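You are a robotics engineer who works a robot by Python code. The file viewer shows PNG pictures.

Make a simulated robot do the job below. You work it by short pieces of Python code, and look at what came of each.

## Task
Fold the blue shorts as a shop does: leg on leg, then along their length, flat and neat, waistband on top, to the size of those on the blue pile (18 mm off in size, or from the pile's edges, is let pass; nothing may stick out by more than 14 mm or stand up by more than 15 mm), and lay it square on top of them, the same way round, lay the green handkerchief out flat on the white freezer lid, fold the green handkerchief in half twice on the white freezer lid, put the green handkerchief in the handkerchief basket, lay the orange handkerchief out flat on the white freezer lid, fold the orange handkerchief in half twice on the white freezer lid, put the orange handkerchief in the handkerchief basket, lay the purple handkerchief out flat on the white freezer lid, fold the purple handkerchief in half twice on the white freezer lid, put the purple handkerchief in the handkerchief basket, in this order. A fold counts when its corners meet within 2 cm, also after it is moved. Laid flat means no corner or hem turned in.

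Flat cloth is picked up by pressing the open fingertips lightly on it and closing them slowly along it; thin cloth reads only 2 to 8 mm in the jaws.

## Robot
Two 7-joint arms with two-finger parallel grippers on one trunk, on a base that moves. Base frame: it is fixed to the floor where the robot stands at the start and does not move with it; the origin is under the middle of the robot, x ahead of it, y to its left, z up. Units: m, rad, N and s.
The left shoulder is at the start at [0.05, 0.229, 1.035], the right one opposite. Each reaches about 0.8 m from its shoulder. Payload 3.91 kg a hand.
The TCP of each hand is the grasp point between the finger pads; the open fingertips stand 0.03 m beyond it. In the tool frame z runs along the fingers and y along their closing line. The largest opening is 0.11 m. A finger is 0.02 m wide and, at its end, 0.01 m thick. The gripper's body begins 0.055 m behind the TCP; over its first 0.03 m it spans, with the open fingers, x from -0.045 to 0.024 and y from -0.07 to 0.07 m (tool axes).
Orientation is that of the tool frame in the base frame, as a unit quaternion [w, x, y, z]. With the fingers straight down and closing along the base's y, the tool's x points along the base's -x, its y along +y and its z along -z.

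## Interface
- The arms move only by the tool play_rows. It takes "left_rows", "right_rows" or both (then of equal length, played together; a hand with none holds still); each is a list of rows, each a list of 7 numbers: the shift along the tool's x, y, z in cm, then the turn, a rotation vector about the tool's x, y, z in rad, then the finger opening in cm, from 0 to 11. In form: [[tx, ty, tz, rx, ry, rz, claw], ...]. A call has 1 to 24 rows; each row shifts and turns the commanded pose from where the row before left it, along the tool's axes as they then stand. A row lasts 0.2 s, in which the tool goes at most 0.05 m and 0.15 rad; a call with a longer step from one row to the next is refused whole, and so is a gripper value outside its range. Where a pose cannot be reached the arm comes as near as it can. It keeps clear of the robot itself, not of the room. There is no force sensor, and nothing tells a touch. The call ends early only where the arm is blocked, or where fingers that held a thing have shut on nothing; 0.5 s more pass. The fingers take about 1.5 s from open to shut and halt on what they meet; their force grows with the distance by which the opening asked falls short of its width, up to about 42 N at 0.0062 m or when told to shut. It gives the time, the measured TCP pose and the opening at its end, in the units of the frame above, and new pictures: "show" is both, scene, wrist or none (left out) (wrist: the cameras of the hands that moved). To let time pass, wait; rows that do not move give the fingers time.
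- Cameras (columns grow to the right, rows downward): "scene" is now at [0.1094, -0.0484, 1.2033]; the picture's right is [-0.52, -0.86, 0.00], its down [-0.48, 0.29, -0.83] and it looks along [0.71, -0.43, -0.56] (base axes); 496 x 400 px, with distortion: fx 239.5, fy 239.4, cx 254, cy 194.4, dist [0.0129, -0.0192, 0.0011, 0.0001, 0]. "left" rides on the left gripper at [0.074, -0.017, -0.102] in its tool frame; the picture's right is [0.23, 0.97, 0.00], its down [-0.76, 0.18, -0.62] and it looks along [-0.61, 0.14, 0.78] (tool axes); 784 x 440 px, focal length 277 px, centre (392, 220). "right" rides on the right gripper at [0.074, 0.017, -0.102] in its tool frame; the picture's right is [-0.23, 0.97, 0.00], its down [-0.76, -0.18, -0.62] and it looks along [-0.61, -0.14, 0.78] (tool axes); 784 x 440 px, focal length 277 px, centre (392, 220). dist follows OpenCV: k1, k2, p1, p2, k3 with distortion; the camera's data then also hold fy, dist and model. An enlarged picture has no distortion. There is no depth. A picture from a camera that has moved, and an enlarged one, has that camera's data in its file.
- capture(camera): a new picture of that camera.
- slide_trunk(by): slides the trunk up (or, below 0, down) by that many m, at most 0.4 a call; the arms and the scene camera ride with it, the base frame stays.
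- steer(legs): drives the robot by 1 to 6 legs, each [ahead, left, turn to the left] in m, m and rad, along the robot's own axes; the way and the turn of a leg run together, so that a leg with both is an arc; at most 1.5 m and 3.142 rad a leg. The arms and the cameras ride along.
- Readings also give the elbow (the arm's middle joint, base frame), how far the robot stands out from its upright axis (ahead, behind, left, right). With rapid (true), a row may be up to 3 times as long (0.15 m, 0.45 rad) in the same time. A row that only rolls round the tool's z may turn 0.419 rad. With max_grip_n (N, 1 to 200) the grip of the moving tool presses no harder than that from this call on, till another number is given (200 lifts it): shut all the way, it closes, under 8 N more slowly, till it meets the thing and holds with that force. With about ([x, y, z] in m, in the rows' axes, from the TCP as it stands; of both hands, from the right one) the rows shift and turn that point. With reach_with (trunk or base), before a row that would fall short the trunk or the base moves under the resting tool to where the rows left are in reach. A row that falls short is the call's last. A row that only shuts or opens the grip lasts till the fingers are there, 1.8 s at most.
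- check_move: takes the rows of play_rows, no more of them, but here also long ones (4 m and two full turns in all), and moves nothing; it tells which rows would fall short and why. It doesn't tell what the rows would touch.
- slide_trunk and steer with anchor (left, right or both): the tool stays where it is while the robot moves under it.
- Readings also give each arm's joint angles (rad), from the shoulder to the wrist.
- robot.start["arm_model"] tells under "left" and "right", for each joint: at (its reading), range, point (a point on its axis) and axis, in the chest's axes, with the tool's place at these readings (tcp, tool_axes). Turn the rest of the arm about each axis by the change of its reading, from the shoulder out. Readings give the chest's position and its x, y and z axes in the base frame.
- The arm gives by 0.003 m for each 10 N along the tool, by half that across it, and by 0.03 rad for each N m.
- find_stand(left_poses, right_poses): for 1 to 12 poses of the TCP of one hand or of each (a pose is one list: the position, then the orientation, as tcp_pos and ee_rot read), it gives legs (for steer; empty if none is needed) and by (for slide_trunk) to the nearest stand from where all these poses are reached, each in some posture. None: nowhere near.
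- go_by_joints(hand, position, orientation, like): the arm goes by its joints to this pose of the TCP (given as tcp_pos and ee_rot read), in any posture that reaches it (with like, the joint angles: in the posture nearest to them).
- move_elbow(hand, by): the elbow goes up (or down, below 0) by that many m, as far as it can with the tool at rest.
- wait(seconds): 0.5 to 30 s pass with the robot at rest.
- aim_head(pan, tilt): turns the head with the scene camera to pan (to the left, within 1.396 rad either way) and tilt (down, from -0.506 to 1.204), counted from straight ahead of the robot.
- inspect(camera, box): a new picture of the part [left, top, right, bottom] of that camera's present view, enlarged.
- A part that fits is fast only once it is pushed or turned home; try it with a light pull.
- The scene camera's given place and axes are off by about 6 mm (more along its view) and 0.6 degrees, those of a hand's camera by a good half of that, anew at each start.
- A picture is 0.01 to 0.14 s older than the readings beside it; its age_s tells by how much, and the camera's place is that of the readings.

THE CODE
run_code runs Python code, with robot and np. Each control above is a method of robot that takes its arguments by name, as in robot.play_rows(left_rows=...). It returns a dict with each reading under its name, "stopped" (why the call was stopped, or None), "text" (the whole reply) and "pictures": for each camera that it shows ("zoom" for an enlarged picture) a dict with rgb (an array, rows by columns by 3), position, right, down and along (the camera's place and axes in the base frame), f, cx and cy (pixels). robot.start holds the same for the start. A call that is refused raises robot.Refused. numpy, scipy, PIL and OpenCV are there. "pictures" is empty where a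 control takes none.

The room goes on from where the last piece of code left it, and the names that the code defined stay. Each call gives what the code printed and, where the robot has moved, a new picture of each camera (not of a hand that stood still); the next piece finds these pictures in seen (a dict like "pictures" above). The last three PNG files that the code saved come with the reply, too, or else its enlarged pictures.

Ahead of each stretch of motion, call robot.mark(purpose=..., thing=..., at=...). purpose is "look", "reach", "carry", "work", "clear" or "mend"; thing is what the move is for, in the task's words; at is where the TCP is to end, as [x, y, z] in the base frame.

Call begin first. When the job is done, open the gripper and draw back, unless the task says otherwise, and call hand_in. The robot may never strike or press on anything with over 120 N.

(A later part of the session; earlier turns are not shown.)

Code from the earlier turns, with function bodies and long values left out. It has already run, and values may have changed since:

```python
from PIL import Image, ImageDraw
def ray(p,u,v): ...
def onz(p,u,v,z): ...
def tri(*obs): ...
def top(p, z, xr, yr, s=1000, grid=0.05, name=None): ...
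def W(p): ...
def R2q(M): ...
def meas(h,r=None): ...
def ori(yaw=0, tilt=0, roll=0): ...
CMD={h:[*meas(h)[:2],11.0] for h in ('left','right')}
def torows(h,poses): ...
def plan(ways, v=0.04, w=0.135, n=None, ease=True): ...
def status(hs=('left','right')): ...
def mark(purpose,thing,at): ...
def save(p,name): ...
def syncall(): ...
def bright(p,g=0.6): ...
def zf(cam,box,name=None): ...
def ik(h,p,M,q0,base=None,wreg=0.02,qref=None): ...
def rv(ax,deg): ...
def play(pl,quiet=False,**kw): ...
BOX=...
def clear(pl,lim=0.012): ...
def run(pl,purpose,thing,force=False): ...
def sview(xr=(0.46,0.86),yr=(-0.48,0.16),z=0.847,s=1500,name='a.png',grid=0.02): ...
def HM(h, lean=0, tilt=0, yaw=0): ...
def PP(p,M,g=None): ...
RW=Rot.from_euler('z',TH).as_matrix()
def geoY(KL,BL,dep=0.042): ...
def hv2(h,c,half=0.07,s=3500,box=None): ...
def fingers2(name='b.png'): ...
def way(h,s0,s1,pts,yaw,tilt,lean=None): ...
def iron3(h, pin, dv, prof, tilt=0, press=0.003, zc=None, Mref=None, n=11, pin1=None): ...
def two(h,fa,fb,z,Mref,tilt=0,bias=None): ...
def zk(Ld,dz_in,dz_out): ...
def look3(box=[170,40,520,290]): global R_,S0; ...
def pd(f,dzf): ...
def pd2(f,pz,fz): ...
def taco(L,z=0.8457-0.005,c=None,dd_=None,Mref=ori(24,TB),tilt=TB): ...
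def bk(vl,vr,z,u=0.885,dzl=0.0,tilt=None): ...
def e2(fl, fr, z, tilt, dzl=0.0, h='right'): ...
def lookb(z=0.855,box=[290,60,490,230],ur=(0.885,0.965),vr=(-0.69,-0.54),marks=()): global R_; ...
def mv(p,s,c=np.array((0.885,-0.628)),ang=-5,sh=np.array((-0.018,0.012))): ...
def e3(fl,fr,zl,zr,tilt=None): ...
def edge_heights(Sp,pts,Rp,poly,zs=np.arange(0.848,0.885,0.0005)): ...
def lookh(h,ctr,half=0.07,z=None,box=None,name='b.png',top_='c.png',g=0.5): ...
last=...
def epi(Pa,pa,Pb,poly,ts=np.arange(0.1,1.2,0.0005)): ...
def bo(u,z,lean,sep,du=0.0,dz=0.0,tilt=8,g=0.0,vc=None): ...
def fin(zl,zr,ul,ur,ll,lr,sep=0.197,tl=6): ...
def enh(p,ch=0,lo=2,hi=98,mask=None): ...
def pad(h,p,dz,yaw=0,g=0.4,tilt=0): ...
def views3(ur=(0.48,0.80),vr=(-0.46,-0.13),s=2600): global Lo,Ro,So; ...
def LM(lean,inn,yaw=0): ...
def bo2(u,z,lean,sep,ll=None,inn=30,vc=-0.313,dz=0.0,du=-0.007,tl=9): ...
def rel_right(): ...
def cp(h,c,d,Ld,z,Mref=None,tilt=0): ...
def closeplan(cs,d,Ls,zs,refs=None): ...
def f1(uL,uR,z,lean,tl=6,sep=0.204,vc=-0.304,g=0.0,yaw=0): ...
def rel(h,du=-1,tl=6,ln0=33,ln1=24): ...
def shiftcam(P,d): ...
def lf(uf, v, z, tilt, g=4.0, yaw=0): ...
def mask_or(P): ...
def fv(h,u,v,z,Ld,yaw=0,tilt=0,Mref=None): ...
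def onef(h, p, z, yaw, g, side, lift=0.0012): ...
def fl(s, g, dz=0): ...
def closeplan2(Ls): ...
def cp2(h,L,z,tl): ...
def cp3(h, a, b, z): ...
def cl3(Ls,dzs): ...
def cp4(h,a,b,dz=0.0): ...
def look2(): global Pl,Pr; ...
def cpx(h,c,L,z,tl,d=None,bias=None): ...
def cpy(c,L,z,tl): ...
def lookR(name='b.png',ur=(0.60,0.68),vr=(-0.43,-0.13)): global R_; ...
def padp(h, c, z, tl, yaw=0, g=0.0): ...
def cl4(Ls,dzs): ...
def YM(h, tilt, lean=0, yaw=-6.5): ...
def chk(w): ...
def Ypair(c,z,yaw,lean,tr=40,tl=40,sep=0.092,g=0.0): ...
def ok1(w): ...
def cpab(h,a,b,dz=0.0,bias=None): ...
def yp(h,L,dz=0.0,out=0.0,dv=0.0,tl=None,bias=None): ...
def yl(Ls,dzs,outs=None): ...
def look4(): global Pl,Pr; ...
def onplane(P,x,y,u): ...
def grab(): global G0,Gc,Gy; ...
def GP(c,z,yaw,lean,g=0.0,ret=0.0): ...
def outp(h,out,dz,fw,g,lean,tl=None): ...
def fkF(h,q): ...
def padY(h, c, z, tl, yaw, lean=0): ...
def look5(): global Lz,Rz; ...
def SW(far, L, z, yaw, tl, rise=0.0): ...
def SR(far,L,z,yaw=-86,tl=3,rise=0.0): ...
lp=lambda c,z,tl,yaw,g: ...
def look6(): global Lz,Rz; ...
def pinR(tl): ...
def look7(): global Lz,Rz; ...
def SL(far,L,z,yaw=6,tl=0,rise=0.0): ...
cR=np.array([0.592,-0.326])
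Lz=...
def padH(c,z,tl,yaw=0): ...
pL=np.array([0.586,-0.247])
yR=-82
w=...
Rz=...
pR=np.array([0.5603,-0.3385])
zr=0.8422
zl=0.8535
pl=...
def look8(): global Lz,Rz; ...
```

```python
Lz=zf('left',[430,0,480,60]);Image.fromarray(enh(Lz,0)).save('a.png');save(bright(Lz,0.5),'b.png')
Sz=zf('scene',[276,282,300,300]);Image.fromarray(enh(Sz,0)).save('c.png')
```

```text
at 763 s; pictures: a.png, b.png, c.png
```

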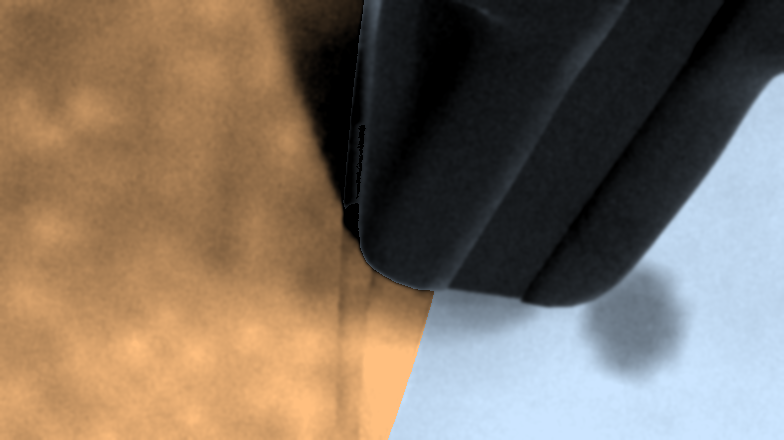

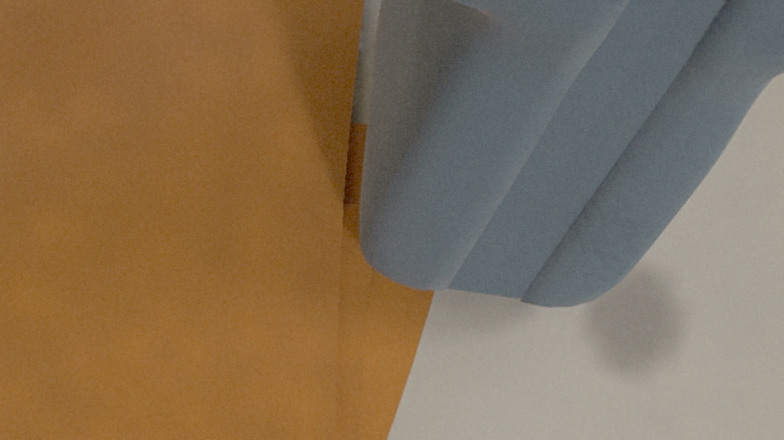

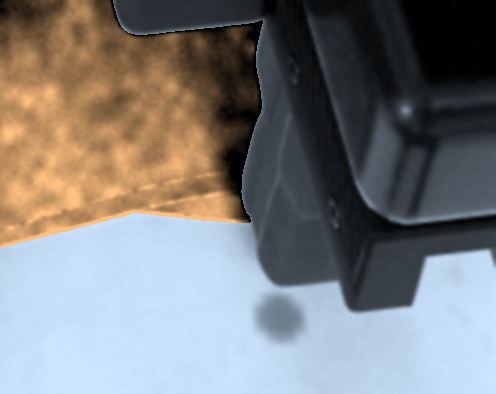

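```python
p1=pL+np.array([-0.001,0.011])
play({'left':[padH(p1+f*np.array([0.0,0.0065]),zl,30,1) for f in (0.5,1.0)]})
look8();Lz=zf('left',[430,0,490,70]);save(bright(Lz,0.5),'b.png')
```

```text
left pos [ 0.5842 -0.2243  0.8864] err mm [-0.6 -2.   2.4] rot err 0.012 gap 0.0 q [1.405, 0.578, -1.936, 1.798, -1.616, 0.656, -0.386] elb [0.4912 0.1312 1.1722]
base [ 0.1739 -0.255 ] -0.002 chest z 1.2239 out [0.46, 0.3, 0.45, 0.43] t 764.2
at 764 s; pictures: scene, left, a.png, c.png, b.png
```

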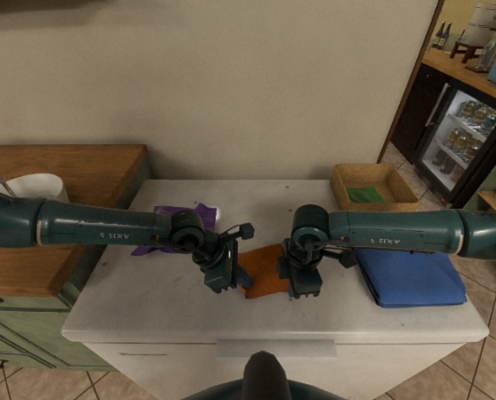

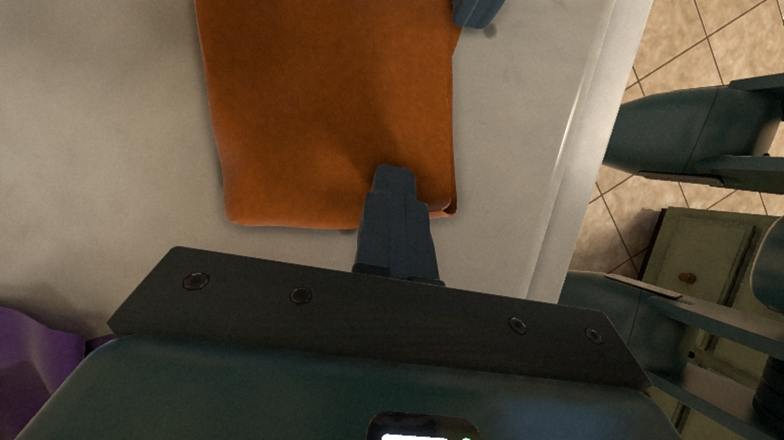

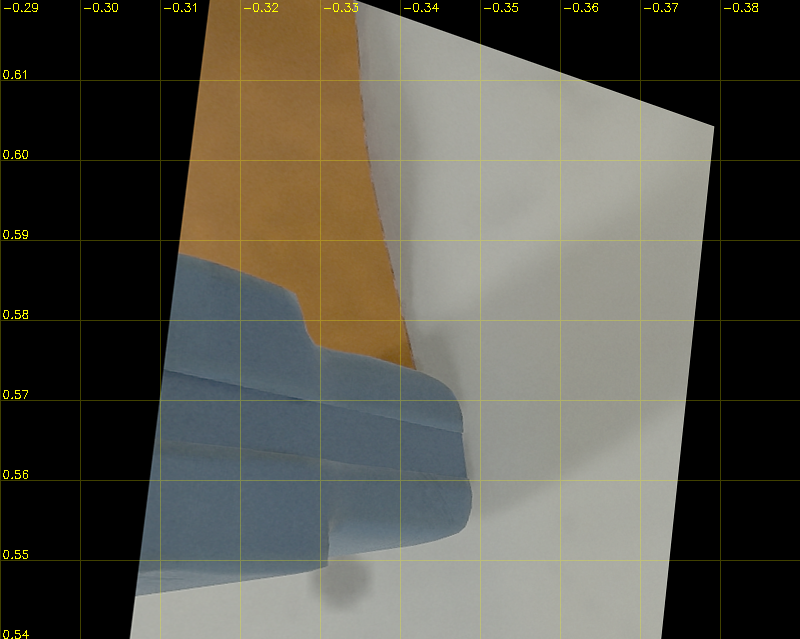

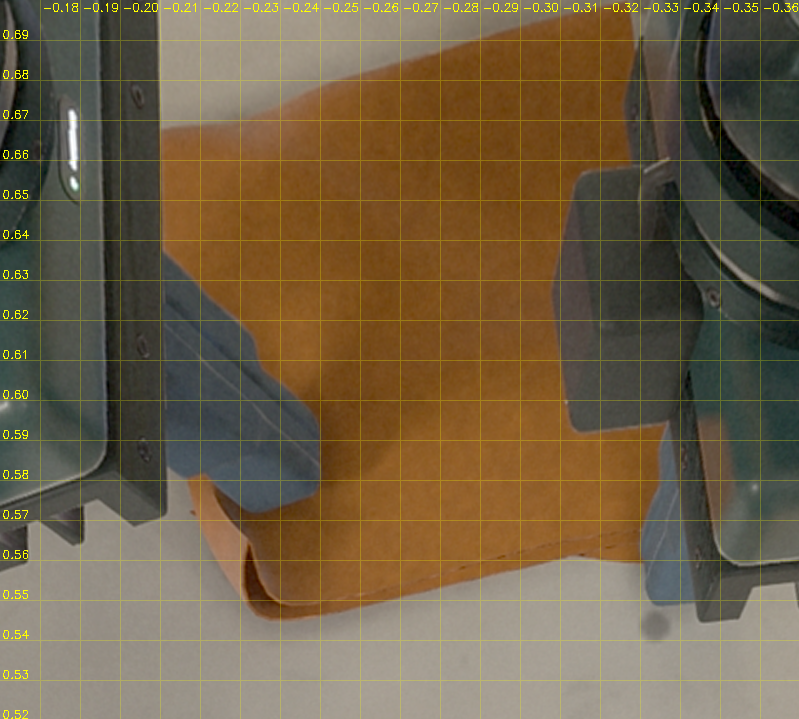

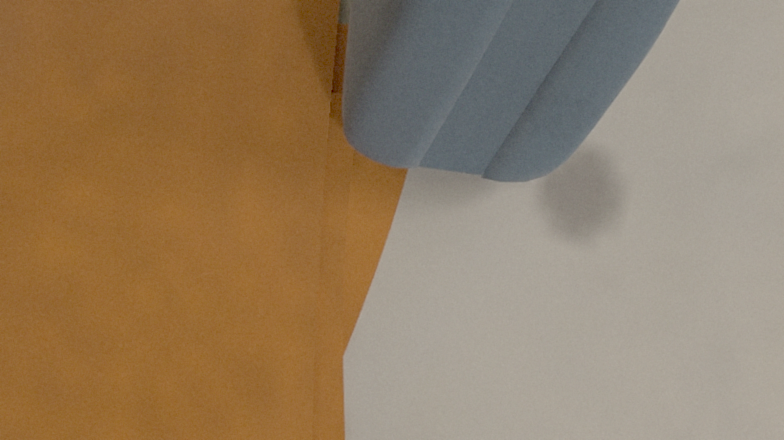

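```python
p2=p1+np.array([0,0.0065])
w={'left':[padH(p2+[0,-0.002],0.866,30,1),padH(p2+[0,-0.002],0.885,28,1),padH((0.59,-0.215),0.90,22,1),padH((0.595,-0.20),0.905,18,1)],
   'right':[padY('right',pR,zr+0.001,2,yR,2),padY('right',pR+[-0.003,0],0.858,4,yR,2),padY('right',(0.545,-0.352),0.868,22,-88,0),padY('right',(0.535,-0.352),0.858,38,-92,0)]}
run(plan(w,v=0.013),'clear','orange handkerchief')
Rz=zf('right',[230,110,400,230]);save(bright(Rz,0.5),'a.png');Lz=zf('left',[200,0,520,200]);save(bright(Lz,0.5),'b.png')
sview((0.52,0.72),(-0.37,-0.17),s=4000,name='c.png',grid=0.01);
```

```text
ok 8 {'hands': 0.033, 'right-pile': 0.006}
left pos [ 0.5942 -0.199   0.9365] err mm [-0.7  0.3  0.2] rot err 0.005 gap 0.0 q [1.58, 0.564, -1.93, 1.843, -1.56, 0.922, -0.304] elb [0.4992 0.1267 1.219 ]
right pos [ 0.5352 -0.3636  0.8873] err mm [ 0.6 -0.2  0.1] rot err 0.005 gap 0.0 q [1.002, 0.984, -1.546, 2.018, -1.656, 0.738, 2.471] elb [ 0.3833 -0.7273  1.123 ]
base [ 0.1739 -0.255 ] -0.002 chest z 1.2242 out [0.48, 0.3, 0.44, 0.54] t 766.1
at 766 s; pictures: scene, right, left, a.png, b.png, c.png
```

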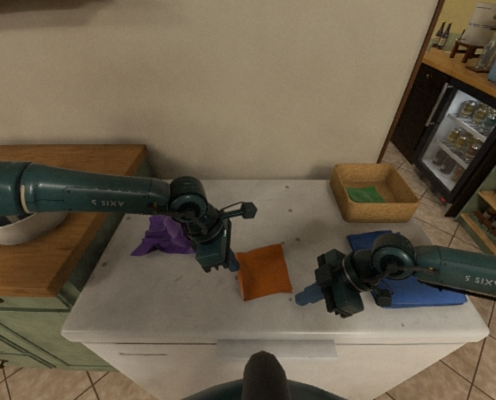

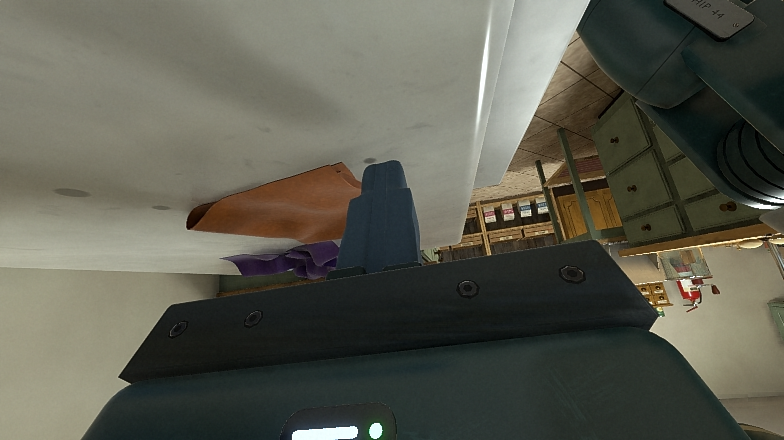

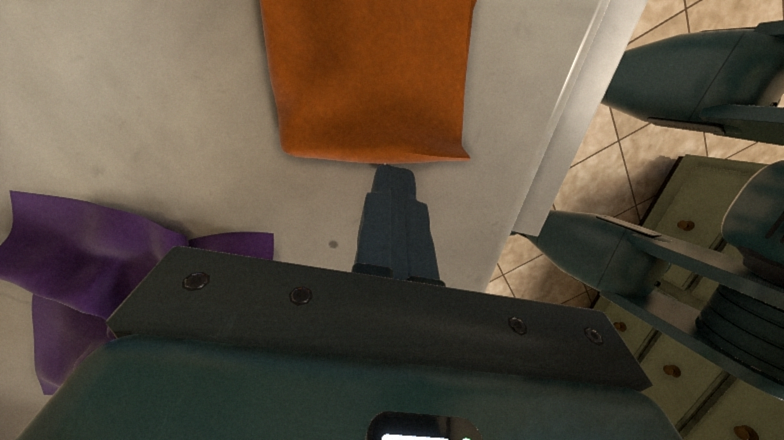

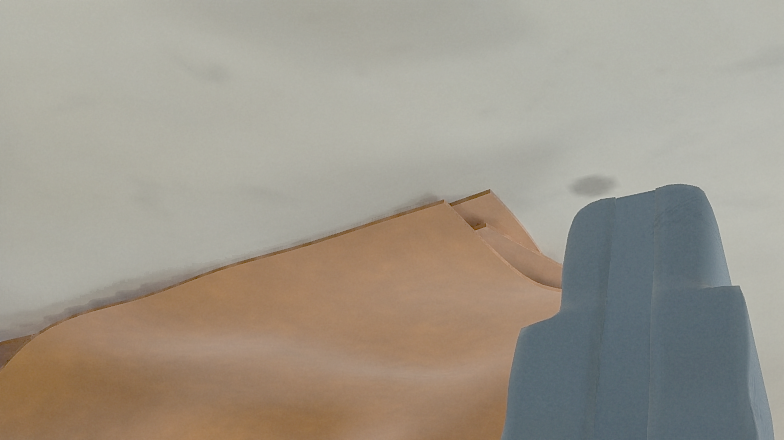

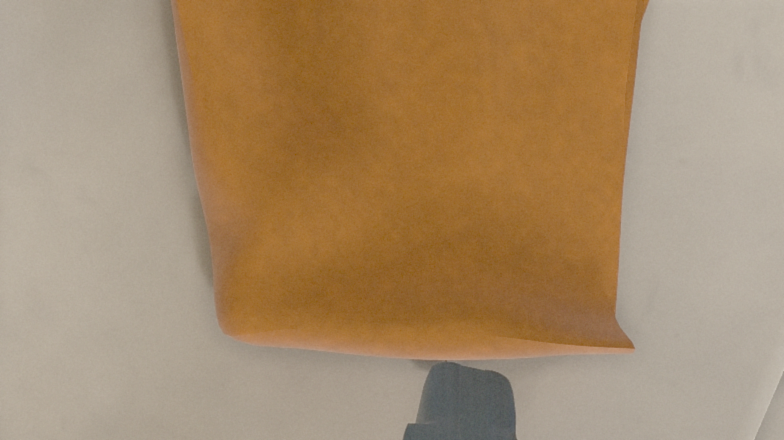

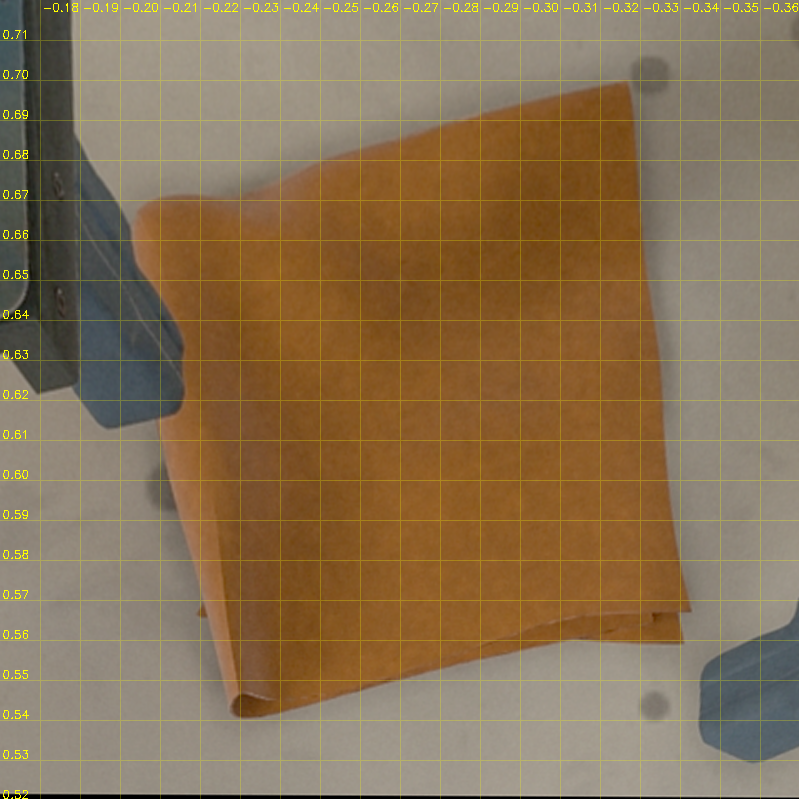

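```python
Rh=zf('right',[440,130,540,260]);Lh=zf('left',[480,170,580,300]);Sh=zf('scene',[200,325,250,368])
save(bright(Rh,0.8),'a.png');save(bright(Lh,0.7),'b.png');save(bright(Sh,0.8),'c.png')
```

```text
at 766 s; pictures: a.png, b.png, c.png
```

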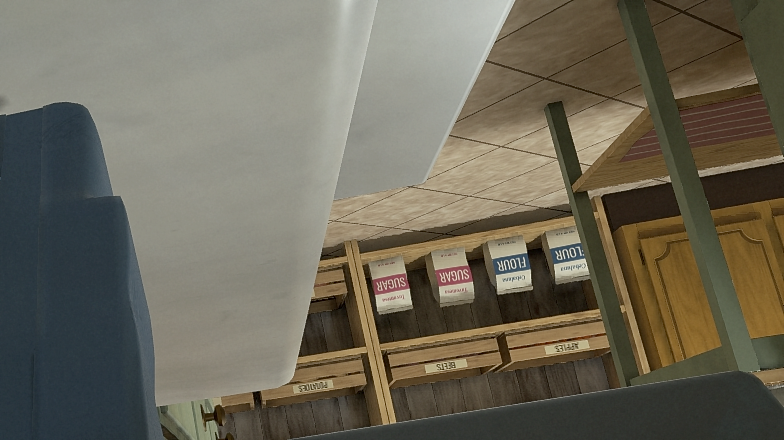

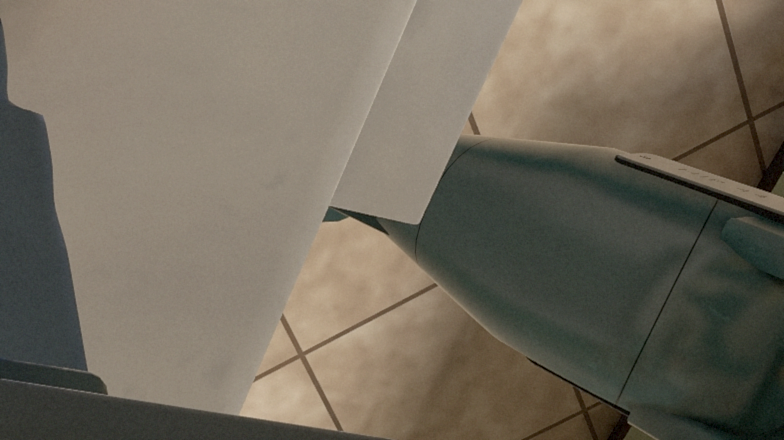

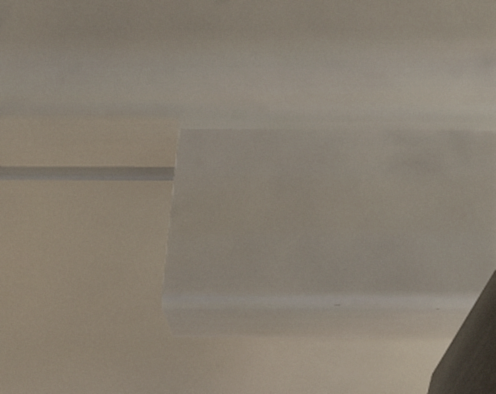

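```python
Ss=shiftcam(Sh,[0.004,0.003,0]);Ls_=shiftcam(Lh,[0,-0.007,-0.009])
X,e=tri((Rh,428,181),(Ls_,418,223),(Ss,161,303));print('handle front-left top',X,e)
print('handle root',onz(Ss,178,128,X[2]),onz(Ss,178,128,X[2]+0.003))
# tangent lines to the lid's edge in the u-z plane
def tang(P,pts):
    r=[ray(P,x,y) for x,y in pts];n=np.cross(r[0][1],r[1][1]);n/=np.linalg.norm(n);o=r[0][0]
    return [(z,round(o[0]-(n[1]*(-0.25-o[1])+n[2]*(z-o[2]))/n[0],4)) for z in (0.846,0.84,0.83,0.82)],o
print(tang(Rh,[(378,0),(297,360)]));print(tang(Ls_,[(416,0),(240,415)]))
for y in (40,120,128,167): print(y,[(z,round(onz(Ss,100,y,z)[0],4)) for z in (0.846,0.83,0.81)])
```

```text
handle front-left top [ 0.4417 -0.1764  0.8257] [0.001, 0.0042, 0.0037]
handle root [ 0.4755 -0.1726  0.8257] [ 0.4745 -0.173   0.8287]
([(0.846, np.float64(0.4799)), (0.84, np.float64(0.4773)), (0.83, np.float64(0.4731)), (0.82, np.float64(0.4688))], array([ 0.5118, -0.483 ,  0.9223]))
([(0.846, np.float64(0.4819)), (0.84, np.float64(0.478)), (0.83, np.float64(0.4715)), (0.82, np.float64(0.465))], array([ 0.6126, -0.2461,  1.0465]))
40 [(0.846, np.float64(0.4869)), (0.83, np.float64(0.4926)), (0.81, np.float64(0.4997))]
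120 [(0.846, np.float64(0.4707)), (0.83, np.float64(0.4759)), (0.81, np.float64(0.4823))]
128 [(0.846, np.float64(0.4691)), (0.83, np.float64(0.4742)), (0.81, np.float64(0.4806))]
167 [(0.846, np.float64(0.4615)), (0.83, np.float64(0.4664)), (0.81, np.float64(0.4725))]
at 766 s; pictures: none, as the robot has not moved
```

```python
def LP(c,z,L,lean=-20,yaw=0):
    # left hand, closing along v, contact edges centred on c
    M=LM(lean,0,yaw);n=np.array([np.cos(np.radians(yaw)),np.sin(np.radians(yaw))])
    cc=np.array(c)+np.sign(lean)*n*0.009*np.cos(np.radians(lean));return PP((*cc,z+0.009*abs(np.sin(np.radians(lean)))),M,(L-0.01)*100)
wr=[PP((0.525,-0.385,0.905),ori(-70,-20),0),PP((0.51,-0.40,0.935),ori(-15,0),1),PP((0.50,-0.385,0.94),rv([0,1,0],-8)@ori(40,0),2.5),PP((0.485,-0.34,0.93),HM('right',22,0,0),4)]
pre=[PP((0.45,-0.24,0.89),HM('right',42,0,6),5),PP((0.435,-0.16,0.845),HM('right',55,0,8),5),PP((0.472,-0.155,0.85),HM('right',55,0,8),0),
     PP((0.49,-0.17,0.97),HM('right',52,0,8),0),PP((0.68,-0.45,1.04),HM('right',45,0,3),0),PP((0.875,-0.615,1.03),HM('right',45,0,0),0),PP((0.875,-0.615,0.965),HM('right',45,0,0),0),PP((0.84,-0.615,0.88),HM('right',28,0,0),0)]
q=np.array(last['right_joint angles'])
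for p,M,g in wr+pre:
    q,e1,e2_,el=ik('right',p,M,q);print(np.round(p,3),np.round(q,2),round(e1,4),round(e2_,3))
print(ok1({'right':wr+pre}),clear({'right':pre[-3:]},0.03))
```

```text
[ 0.529 -0.395  0.933] [ 1.24  0.94 -1.57  2.07 -1.61  1.19  2.3 ] 0.0 0.0
[ 0.51  -0.4    0.965] [ 1.44  0.81 -1.68  2.23 -1.77  1.46  1.69] 0.0 0.0
[ 0.496 -0.385  0.97 ] [ 1.52  0.77 -1.79  2.36 -1.92  1.42  0.93] 0.0 0.0
[ 0.474 -0.34   0.958] [ 1.6   0.48 -2.    2.45 -2.24  1.47  0.51] 0.0 0.0
[ 0.43  -0.242  0.912] [ 1.34 -0.08 -2.17  2.27 -2.63  1.85  0.82] 0.0 0.0
[ 0.411 -0.163  0.862] [ 1.14 -0.38 -2.34  1.89 -2.81  1.93  0.84] 0.0 0.0
[ 0.448 -0.158  0.867] [ 1.21 -0.33 -2.3   1.87 -2.8   1.84  0.8 ] 0.0 0.0
[ 0.467 -0.173  0.988] [ 1.44 -0.19 -1.95  2.16 -2.59  1.94  0.64] 0.0 0.0
[ 0.659 -0.451  1.061] [ 1.76  0.99 -1.89  2.24 -2.38  1.16 -0.14] 0.0 0.0
[ 0.854 -0.615  1.051] [ 1.62  0.88 -1.78  1.27 -1.91  0.71 -0.97] 0.0001 0.0
[ 0.854 -0.615  0.986] [ 1.5   0.85 -1.8   1.22 -1.99  0.59 -0.9 ] 0.0 0.0
[ 0.826 -0.615  0.906] [ 1.39  0.74 -1.77  1.03 -1.71  0.76 -1.17] 0.0 0.0
["r:row 5, 6, 7, 8 (row 5: the arm would meet the robot's body; short by 0"] {'hands': 0.279, 'right-pile': 0.022, 'right-bk_near': 0.007}
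at 766 s; pictures: scene
```

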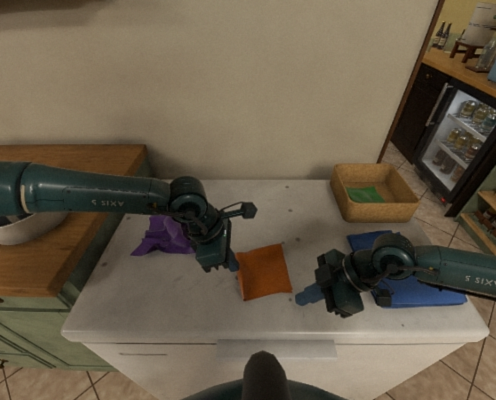

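```python
def q4(M): return [float(x) for x in R2q(RW@M)]
def fs(h,poses):
    return robot.find_stand(**{h+'_poses':[[float(x) for x in W(p)]+q4(M) for p,M,g in poses]})['text'][:300]
for tl,yaw in ((55,8),(45,8),(40,8),(45,30),(45,45),(55,45),(55,60)):
    P=[PP((0.445,-0.16,0.845),HM('right',tl,0,yaw),5),PP((0.472,-0.155,0.85),HM('right',tl,0,yaw),0)]
    t=robot.check_move(right_rows=torows('right',wr+P))['text']
    print(tl,yaw,t[:330]);print('   ',fs('right',P))
```

```text
55 8 right hand would fall short: row 5, 6 (row 5: the arm would meet the robot's body; short by 0.118 m and 0.349 rad; no clear posture reaches the last pose from here; it does with the base -0.071 m ahead and 0.071 to the left; it does with the tool turned by [0.052, 0.262, 0.0] rad about the base axes; with reach_with the robot lo
    legs: [[-0.15, 0.15, 0.0]]
by: 0.0
45 8 right hand would fall short: row 5, 6 (row 5: the arm would meet the robot's body; short by 0.091 m and 0.192 rad; another posture of the arm reaches the last pose; with reach_with the robot looks for a place from which the rows are in reach)
    legs: [[-0.075, 0.075, 0.0]]
by: -0.1
40 8 right hand would fall short: row 5, 6 (row 5: the arm would meet the robot's body; short by 0.073 m and 0.122 rad; another posture of the arm reaches the last pose; with reach_with the robot looks for a place from which the rows are in reach)
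    legs: [[-0.075, 0.075, 0.0]]
by: -0.1
45 30 right hand would fall short: row 5 (row 5: the arm would meet the robot's body; short by 0.072 m and 0.244 rad; another posture of the arm reaches the last pose; with reach_with the robot looks for a place from which the rows are in reach)
    legs: [[-0.075, 0.0, 0.0]]
by: 0.0
45 45 right hand would fall short: row 5, 6 (row 5: joint 2, 3, 5 at its end (1 is at the shoulder); short by 0.022 m and 0.105 rad; another posture of the arm reaches the last pose; with reach_with the robot looks for a place from which the rows are in reach)
    legs: []
by: 0.0
55 45 right hand would fall short: row 5, 6 (row 5: joint 2, 3, 5 at its end (1 is at the shoulder); short by 0.046 m and 0.262 rad; another posture of the arm reaches the last pose; with reach_with the robot looks for a place from which the rows are in reach)
    legs: []
by: 0.0
55 60 right hand would fall short: row 5, 6 (row 5: joint 5 at its end (1 is at the shoulder); short by 0.096 m and 0.593 rad; another posture of the arm reaches the last pose; with reach_with the robot looks for a place from which the rows are in reach)
    legs: []
by: -0.1
at 766 s; pictures: scene
```

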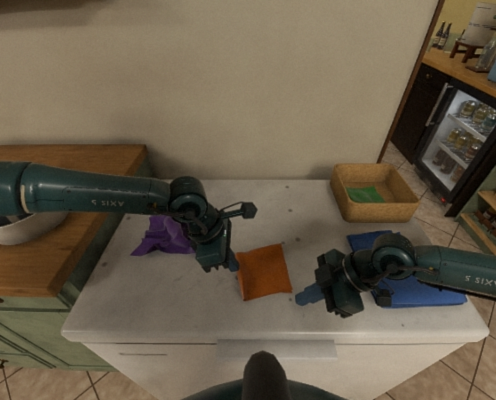

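```python
def shf(P,du,dv): return [(p+np.array([du,dv,0]),M,g) for p,M,g in P]
for du,dv in ((0.10,0),(0.13,0),(0.16,0),(0.19,0),(0.10,-0.06),(0.13,-0.06),(0.10,-0.12)):
  out=[]
  for tl in (50,56):
    P=[PP((0.44,-0.16,0.835),HM('right',tl,0,10),5),PP((0.472,-0.155,0.85),HM('right',tl,0,10),0),PP((0.47,-0.155,0.95),HM('right',tl,0,10),0)]
    t=robot.check_move(right_rows=torows('right',wr+shf(P,du,dv)))['text'];out.append('ok' if 'every' in t else t[28:100])
  print(du,dv,out,ok1({'left':shf([LP((0.52,-0.14),0.95,0.045)],du,dv+0.2)}))
```

```text
0.1 0 ['ok', 'ok'] ['l:ok']
0.13 0 ['ok', 'ok'] ['l:ok']
0.16 0 [' row 7 (row 7: the arm would meet the other arm; short by 0.022 m and 0.', ' row 7 (row 7: the arm would meet the other arm; short by 0.006 m and 0.'] ['l:ok']
0.19 0 [' row 6, 7 (row 6: the arm would meet the other arm; short by 0.018 m and', ' row 7 (row 7: the arm would meet the other arm; short by 0.097 m and 0.'] ['l:ok']
0.1 -0.06 ['ok', 'ok'] ['l:ok']
0.13 -0.06 ['ok', 'ok'] ['l:ok']
0.1 -0.12 ['ok', ' row 5, 6 (row 5: joint 3, 5 at its end (1 is at the shoulder); short by'] ['l:ok']
at 766 s; pictures: scene
```

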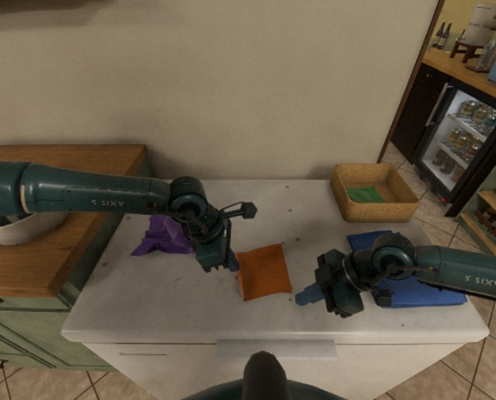

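```python
cD=np.array([0.632,-0.279])
wl=[PP((0.60,-0.205,0.915),rv([0,0,1],20)@HM('left',0,10,0),1),PP((0.61,-0.225,0.915),LM(-6,0,-38),2.5),LP(cD+[-0.004,0.01],0.895,0.045,-15,-5),LP(cD,0.872,0.045,-18,8)]
w={'left':wl,'right':wr};pl=plan(w,v=0.025,w=0.145)
if run(pl,'reach','orange handkerchief'):
    play({'left':[LP(cD,z,0.045,-18,8) for z in (0.864,0.858,0.8542,0.8542)]})
    Lz=zf('left',[250,60,560,280]);save(bright(Lz,0.5),'b.png');p0=sview((0.52,0.72),(-0.37,-0.17),s=4000,name='c.png',grid=0.01)
```

```text
ok 26 {'hands': 0.026}
left pos [ 0.6317 -0.279   0.9033] err mm [-1.  -0.1 -0. ] rot err 0.003 gap 0.0345 q [1.471, 0.021, -1.922, 1.07, -1.187, 1.344, 1.108] elb [ 0.5344 -0.0347  1.187 ]
right pos [ 0.4739 -0.3395  0.9579] err mm [0.2 0.5 0.1] rot err 0.004 gap 0.0397 q [1.546, 0.496, -1.96, 2.45, -2.248, 1.506, 0.476] elb [ 0.5049 -0.6117  1.2101]
base [ 0.1739 -0.255 ] -0.002 chest z 1.2248 out [0.58, 0.3, 0.3, 0.43] t 772.4
left pos [ 0.6322 -0.2789  0.8872] err mm [-0.5  0.1  1.7] rot err 0.004 gap 0.0345 q [1.438, 0.009, -1.932, 1.037, -1.197, 1.325, 1.087] elb [ 0.5326 -0.0385  1.1771]
base [ 0.1739 -0.255 ] -0.002 chest z 1.2249 out [0.58, 0.3, 0.3, 0.43] t 773.4
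at 774 s; pictures: scene, right, left, b.png, c.png
```

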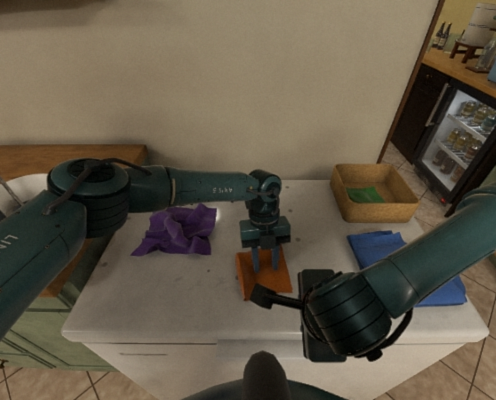

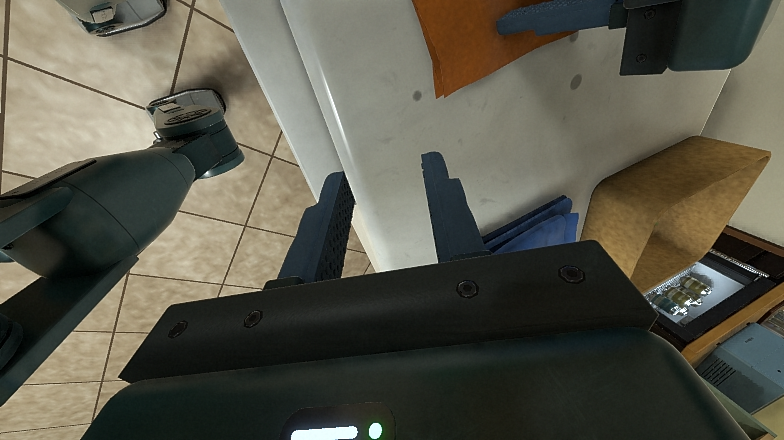

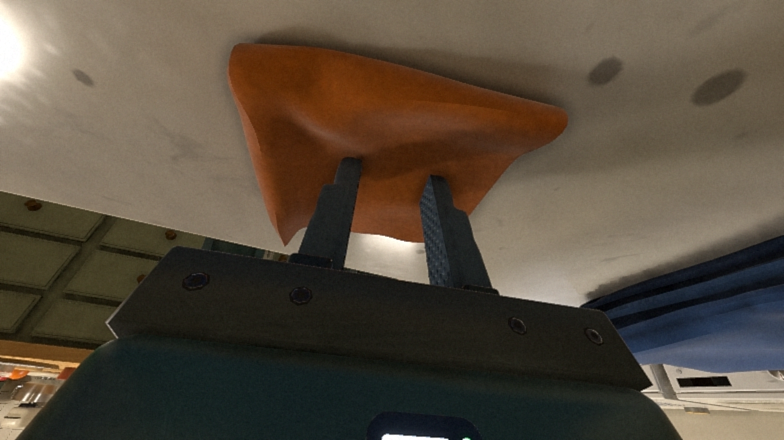

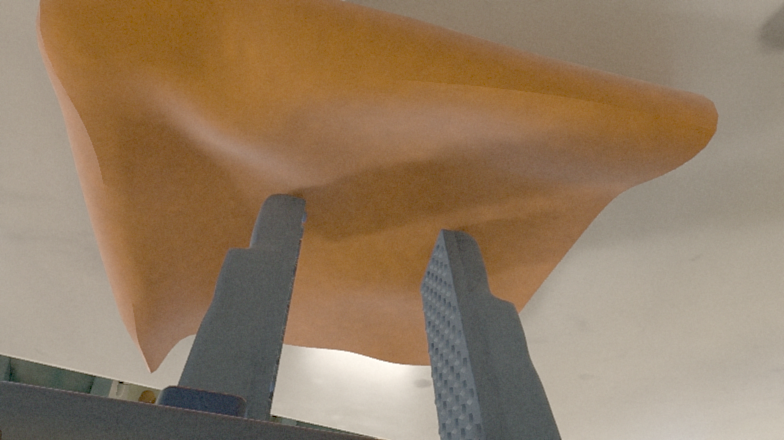

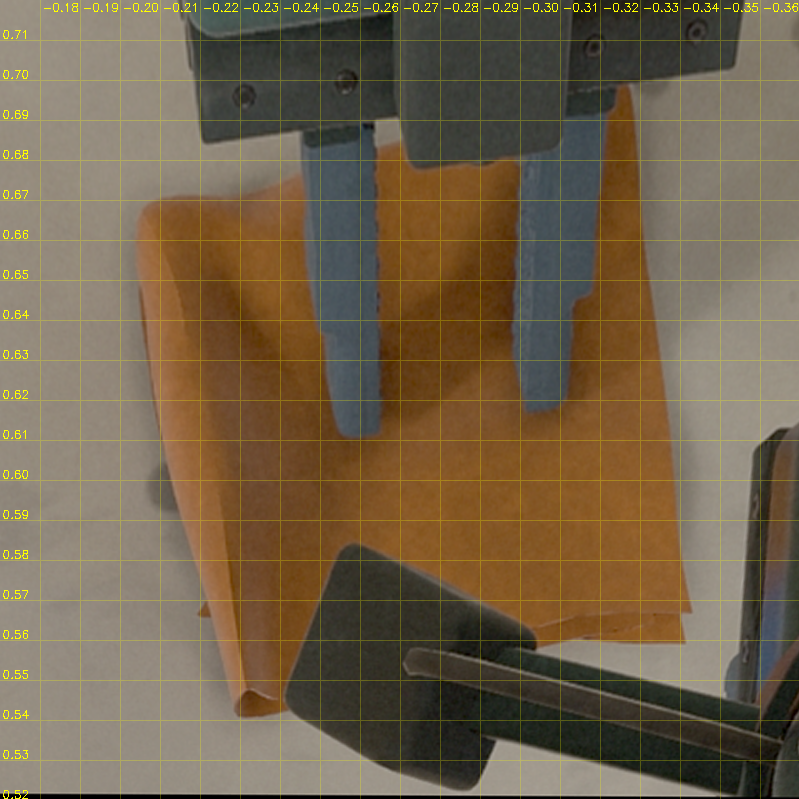

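```python
w={'left':[LP(cD+d,0.8542,0.045,-18,y) for d,y in (([-0.025,0.035],6.5),([-0.038,0.085],4),([-0.043,0.142],1))]}
run(plan(w,v=0.028),'carry','orange handkerchief')
p0=sview((0.48,0.68),(-0.25,-0.03),s=4000,name='c.png',grid=0.01)
Lz=zf('left',[220,20,600,280]);save(bright(Lz,0.5),'b.png')
```

```text
ok 6 {'hands': 0.088}
left pos [ 0.5896 -0.1379  0.8871] err mm [-0.1 -0.9  1.6] rot err 0.014 gap 0.0348 q [1.545, 0.45, -2.04, 1.553, -1.285, 1.225, 1.014] elb [0.5131 0.0956 1.207 ]
base [ 0.1739 -0.255 ] -0.002 chest z 1.2231 out [0.54, 0.3, 0.42, 0.43] t 775.1
at 775 s; pictures: scene, left, c.png, b.png
```

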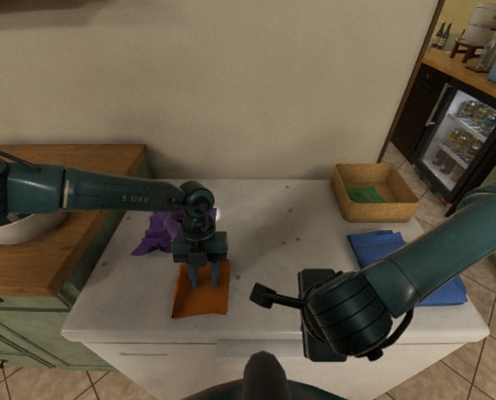

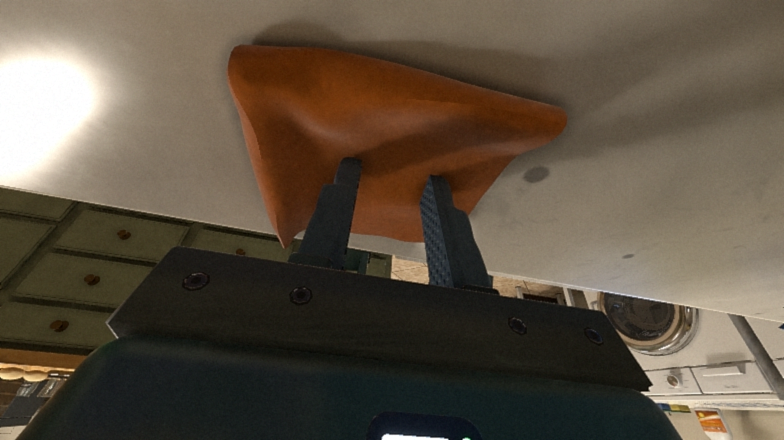

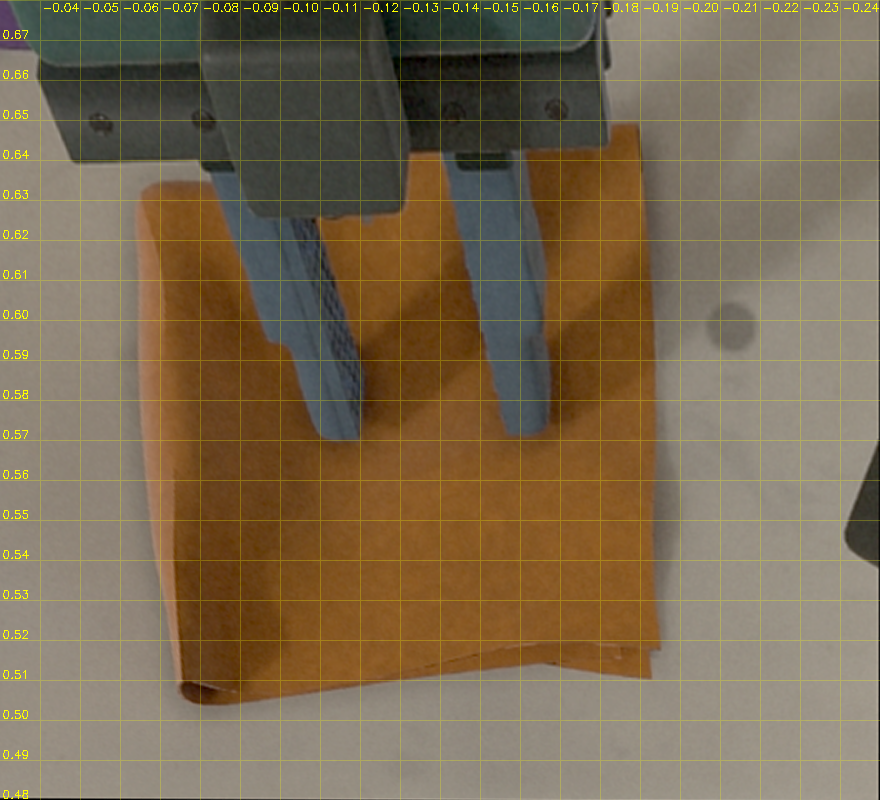

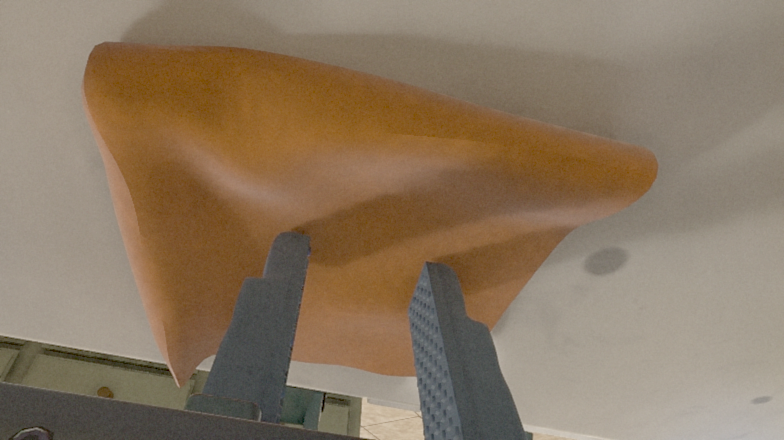

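```python
keep=list(CMD['left'])
mark('reach','orange handkerchief',np.array([0.45,-0.155,0.86]))
last=robot.steer(legs=[[-0.11,0,0]],anchor='left');print(last['stopped'])
syncall();status();print('left drift',np.round((meas('left')[0]-keep[0])*1000,1))
p0=sview((0.46,0.68),(-0.25,-0.03),s=3600,name='c.png',grid=0.01)
```

```text
None
left pos [ 0.5909 -0.1373  0.8875] err mm [0. 0. 0.] rot err 0.0 gap 0.0345 q [1.456, 0.209, -1.962, 0.901, -1.189, 1.422, 0.644] elb [0.4214 0.0244 1.1799]
right pos [ 0.3646 -0.3395  0.958 ] err mm [0. 0. 0.] rot err 0.0 gap 0.0397 q [1.548, 0.497, -1.957, 2.454, -2.243, 1.508, 0.478] elb [ 0.3968 -0.6112  1.209 ]
base [ 0.0646 -0.2497] -0.002 chest z 1.2232 out [0.66, 0.3, 0.35, 0.43] t 778.0
left drift [ 1.2 -0.4  2. ]
at 778 s; pictures: scene, right, c.png
```

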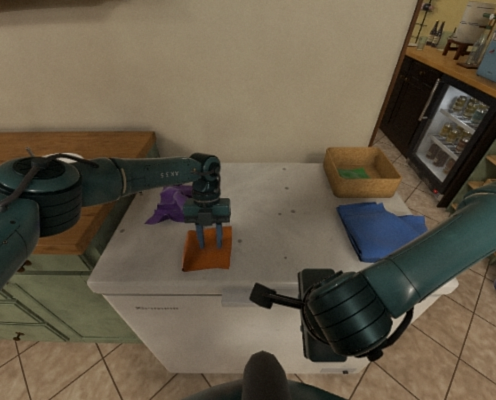

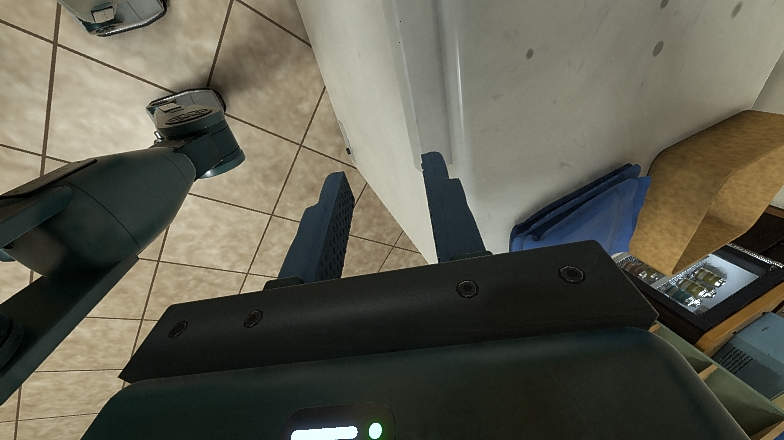

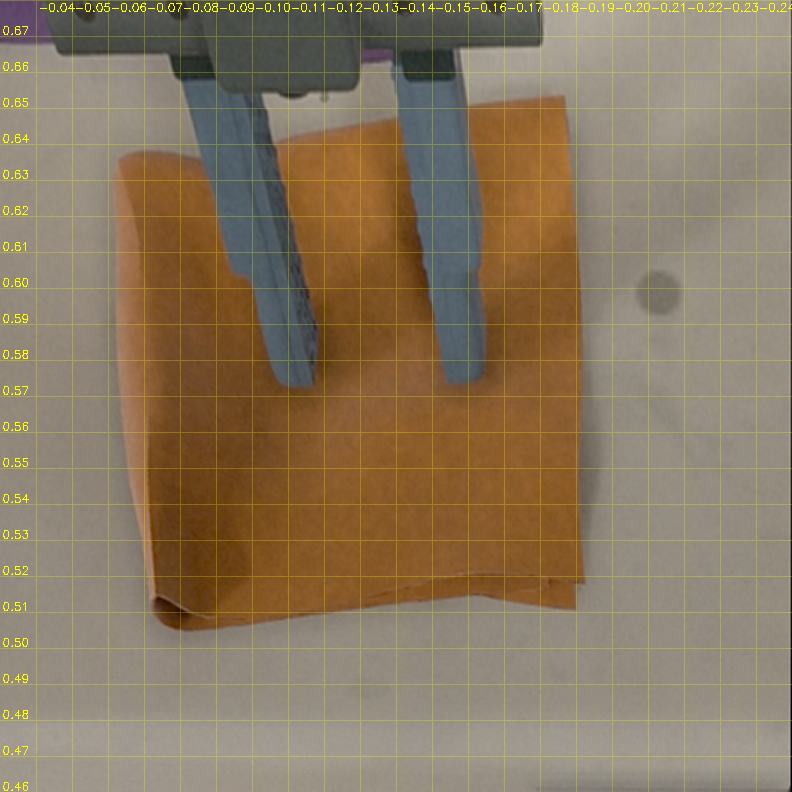

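```python
cE=cD+np.array([-0.042,0.142])
BOX['handle']=((0.441,-0.435,0.80),(0.476,-0.174,0.827));BOX['lid']=((0.474,-0.735,0.7),(0.99,0.15,0.848))
w={'left':[LP(cE,0.8542,0.045,-18,1),LP(cE+[-0.025,0],0.8542,0.045,-18,0.5),LP(cE+[-0.05,0],0.8542,0.045,-18,0),LP(cE+[-0.071,0],0.8542,0.045,-18,0)],
   'right':[PP((0.378,-0.325,0.925),HM('right',25,0,0),4.3),PP((0.385,-0.26,0.895),HM('right',38,0,1),5),PP((0.392,-0.19,0.86),HM('right',50,0,3),5.5),PP((0.40,-0.148,0.835),HM('right',57,0,4),5.5)]}
if run(plan(w,v=0.035),'carry','orange handkerchief'):
    Rz=zf('right',[300,20,600,250]);save(bright(Rz,0.5),'a.png');p0=sview((0.40,0.62),(-0.25,-0.03),s=3600,name='c.png',grid=0.01)
    Lz=zf('left',[220,20,600,280]);save(bright(Lz,0.5),'b.png')
```

```text
ok 7 {'hands': 0.1}
left pos [ 0.5203 -0.137   0.8872] err mm [ 0.6 -0.   1.7] rot err 0.005 gap 0.0348 q [1.515, 0.382, -2.002, 1.356, -1.255, 1.304, 0.885] elb [0.4107 0.0768 1.1981]
right pos [ 0.3754 -0.1497  0.8515] err mm [0.5 0.  0.2] rot err 0.002 gap 0.0557 q [1.239, -0.374, -2.335, 1.719, -2.745, 1.756, 0.843] elb [ 0.3797 -0.3536  1.118 ]
base [ 0.0646 -0.2497] -0.002 chest z 1.2229 out [0.58, 0.3, 0.4, 0.3] t 780.0
at 780 s; pictures: scene, right, left, a.png, c.png, b.png
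```

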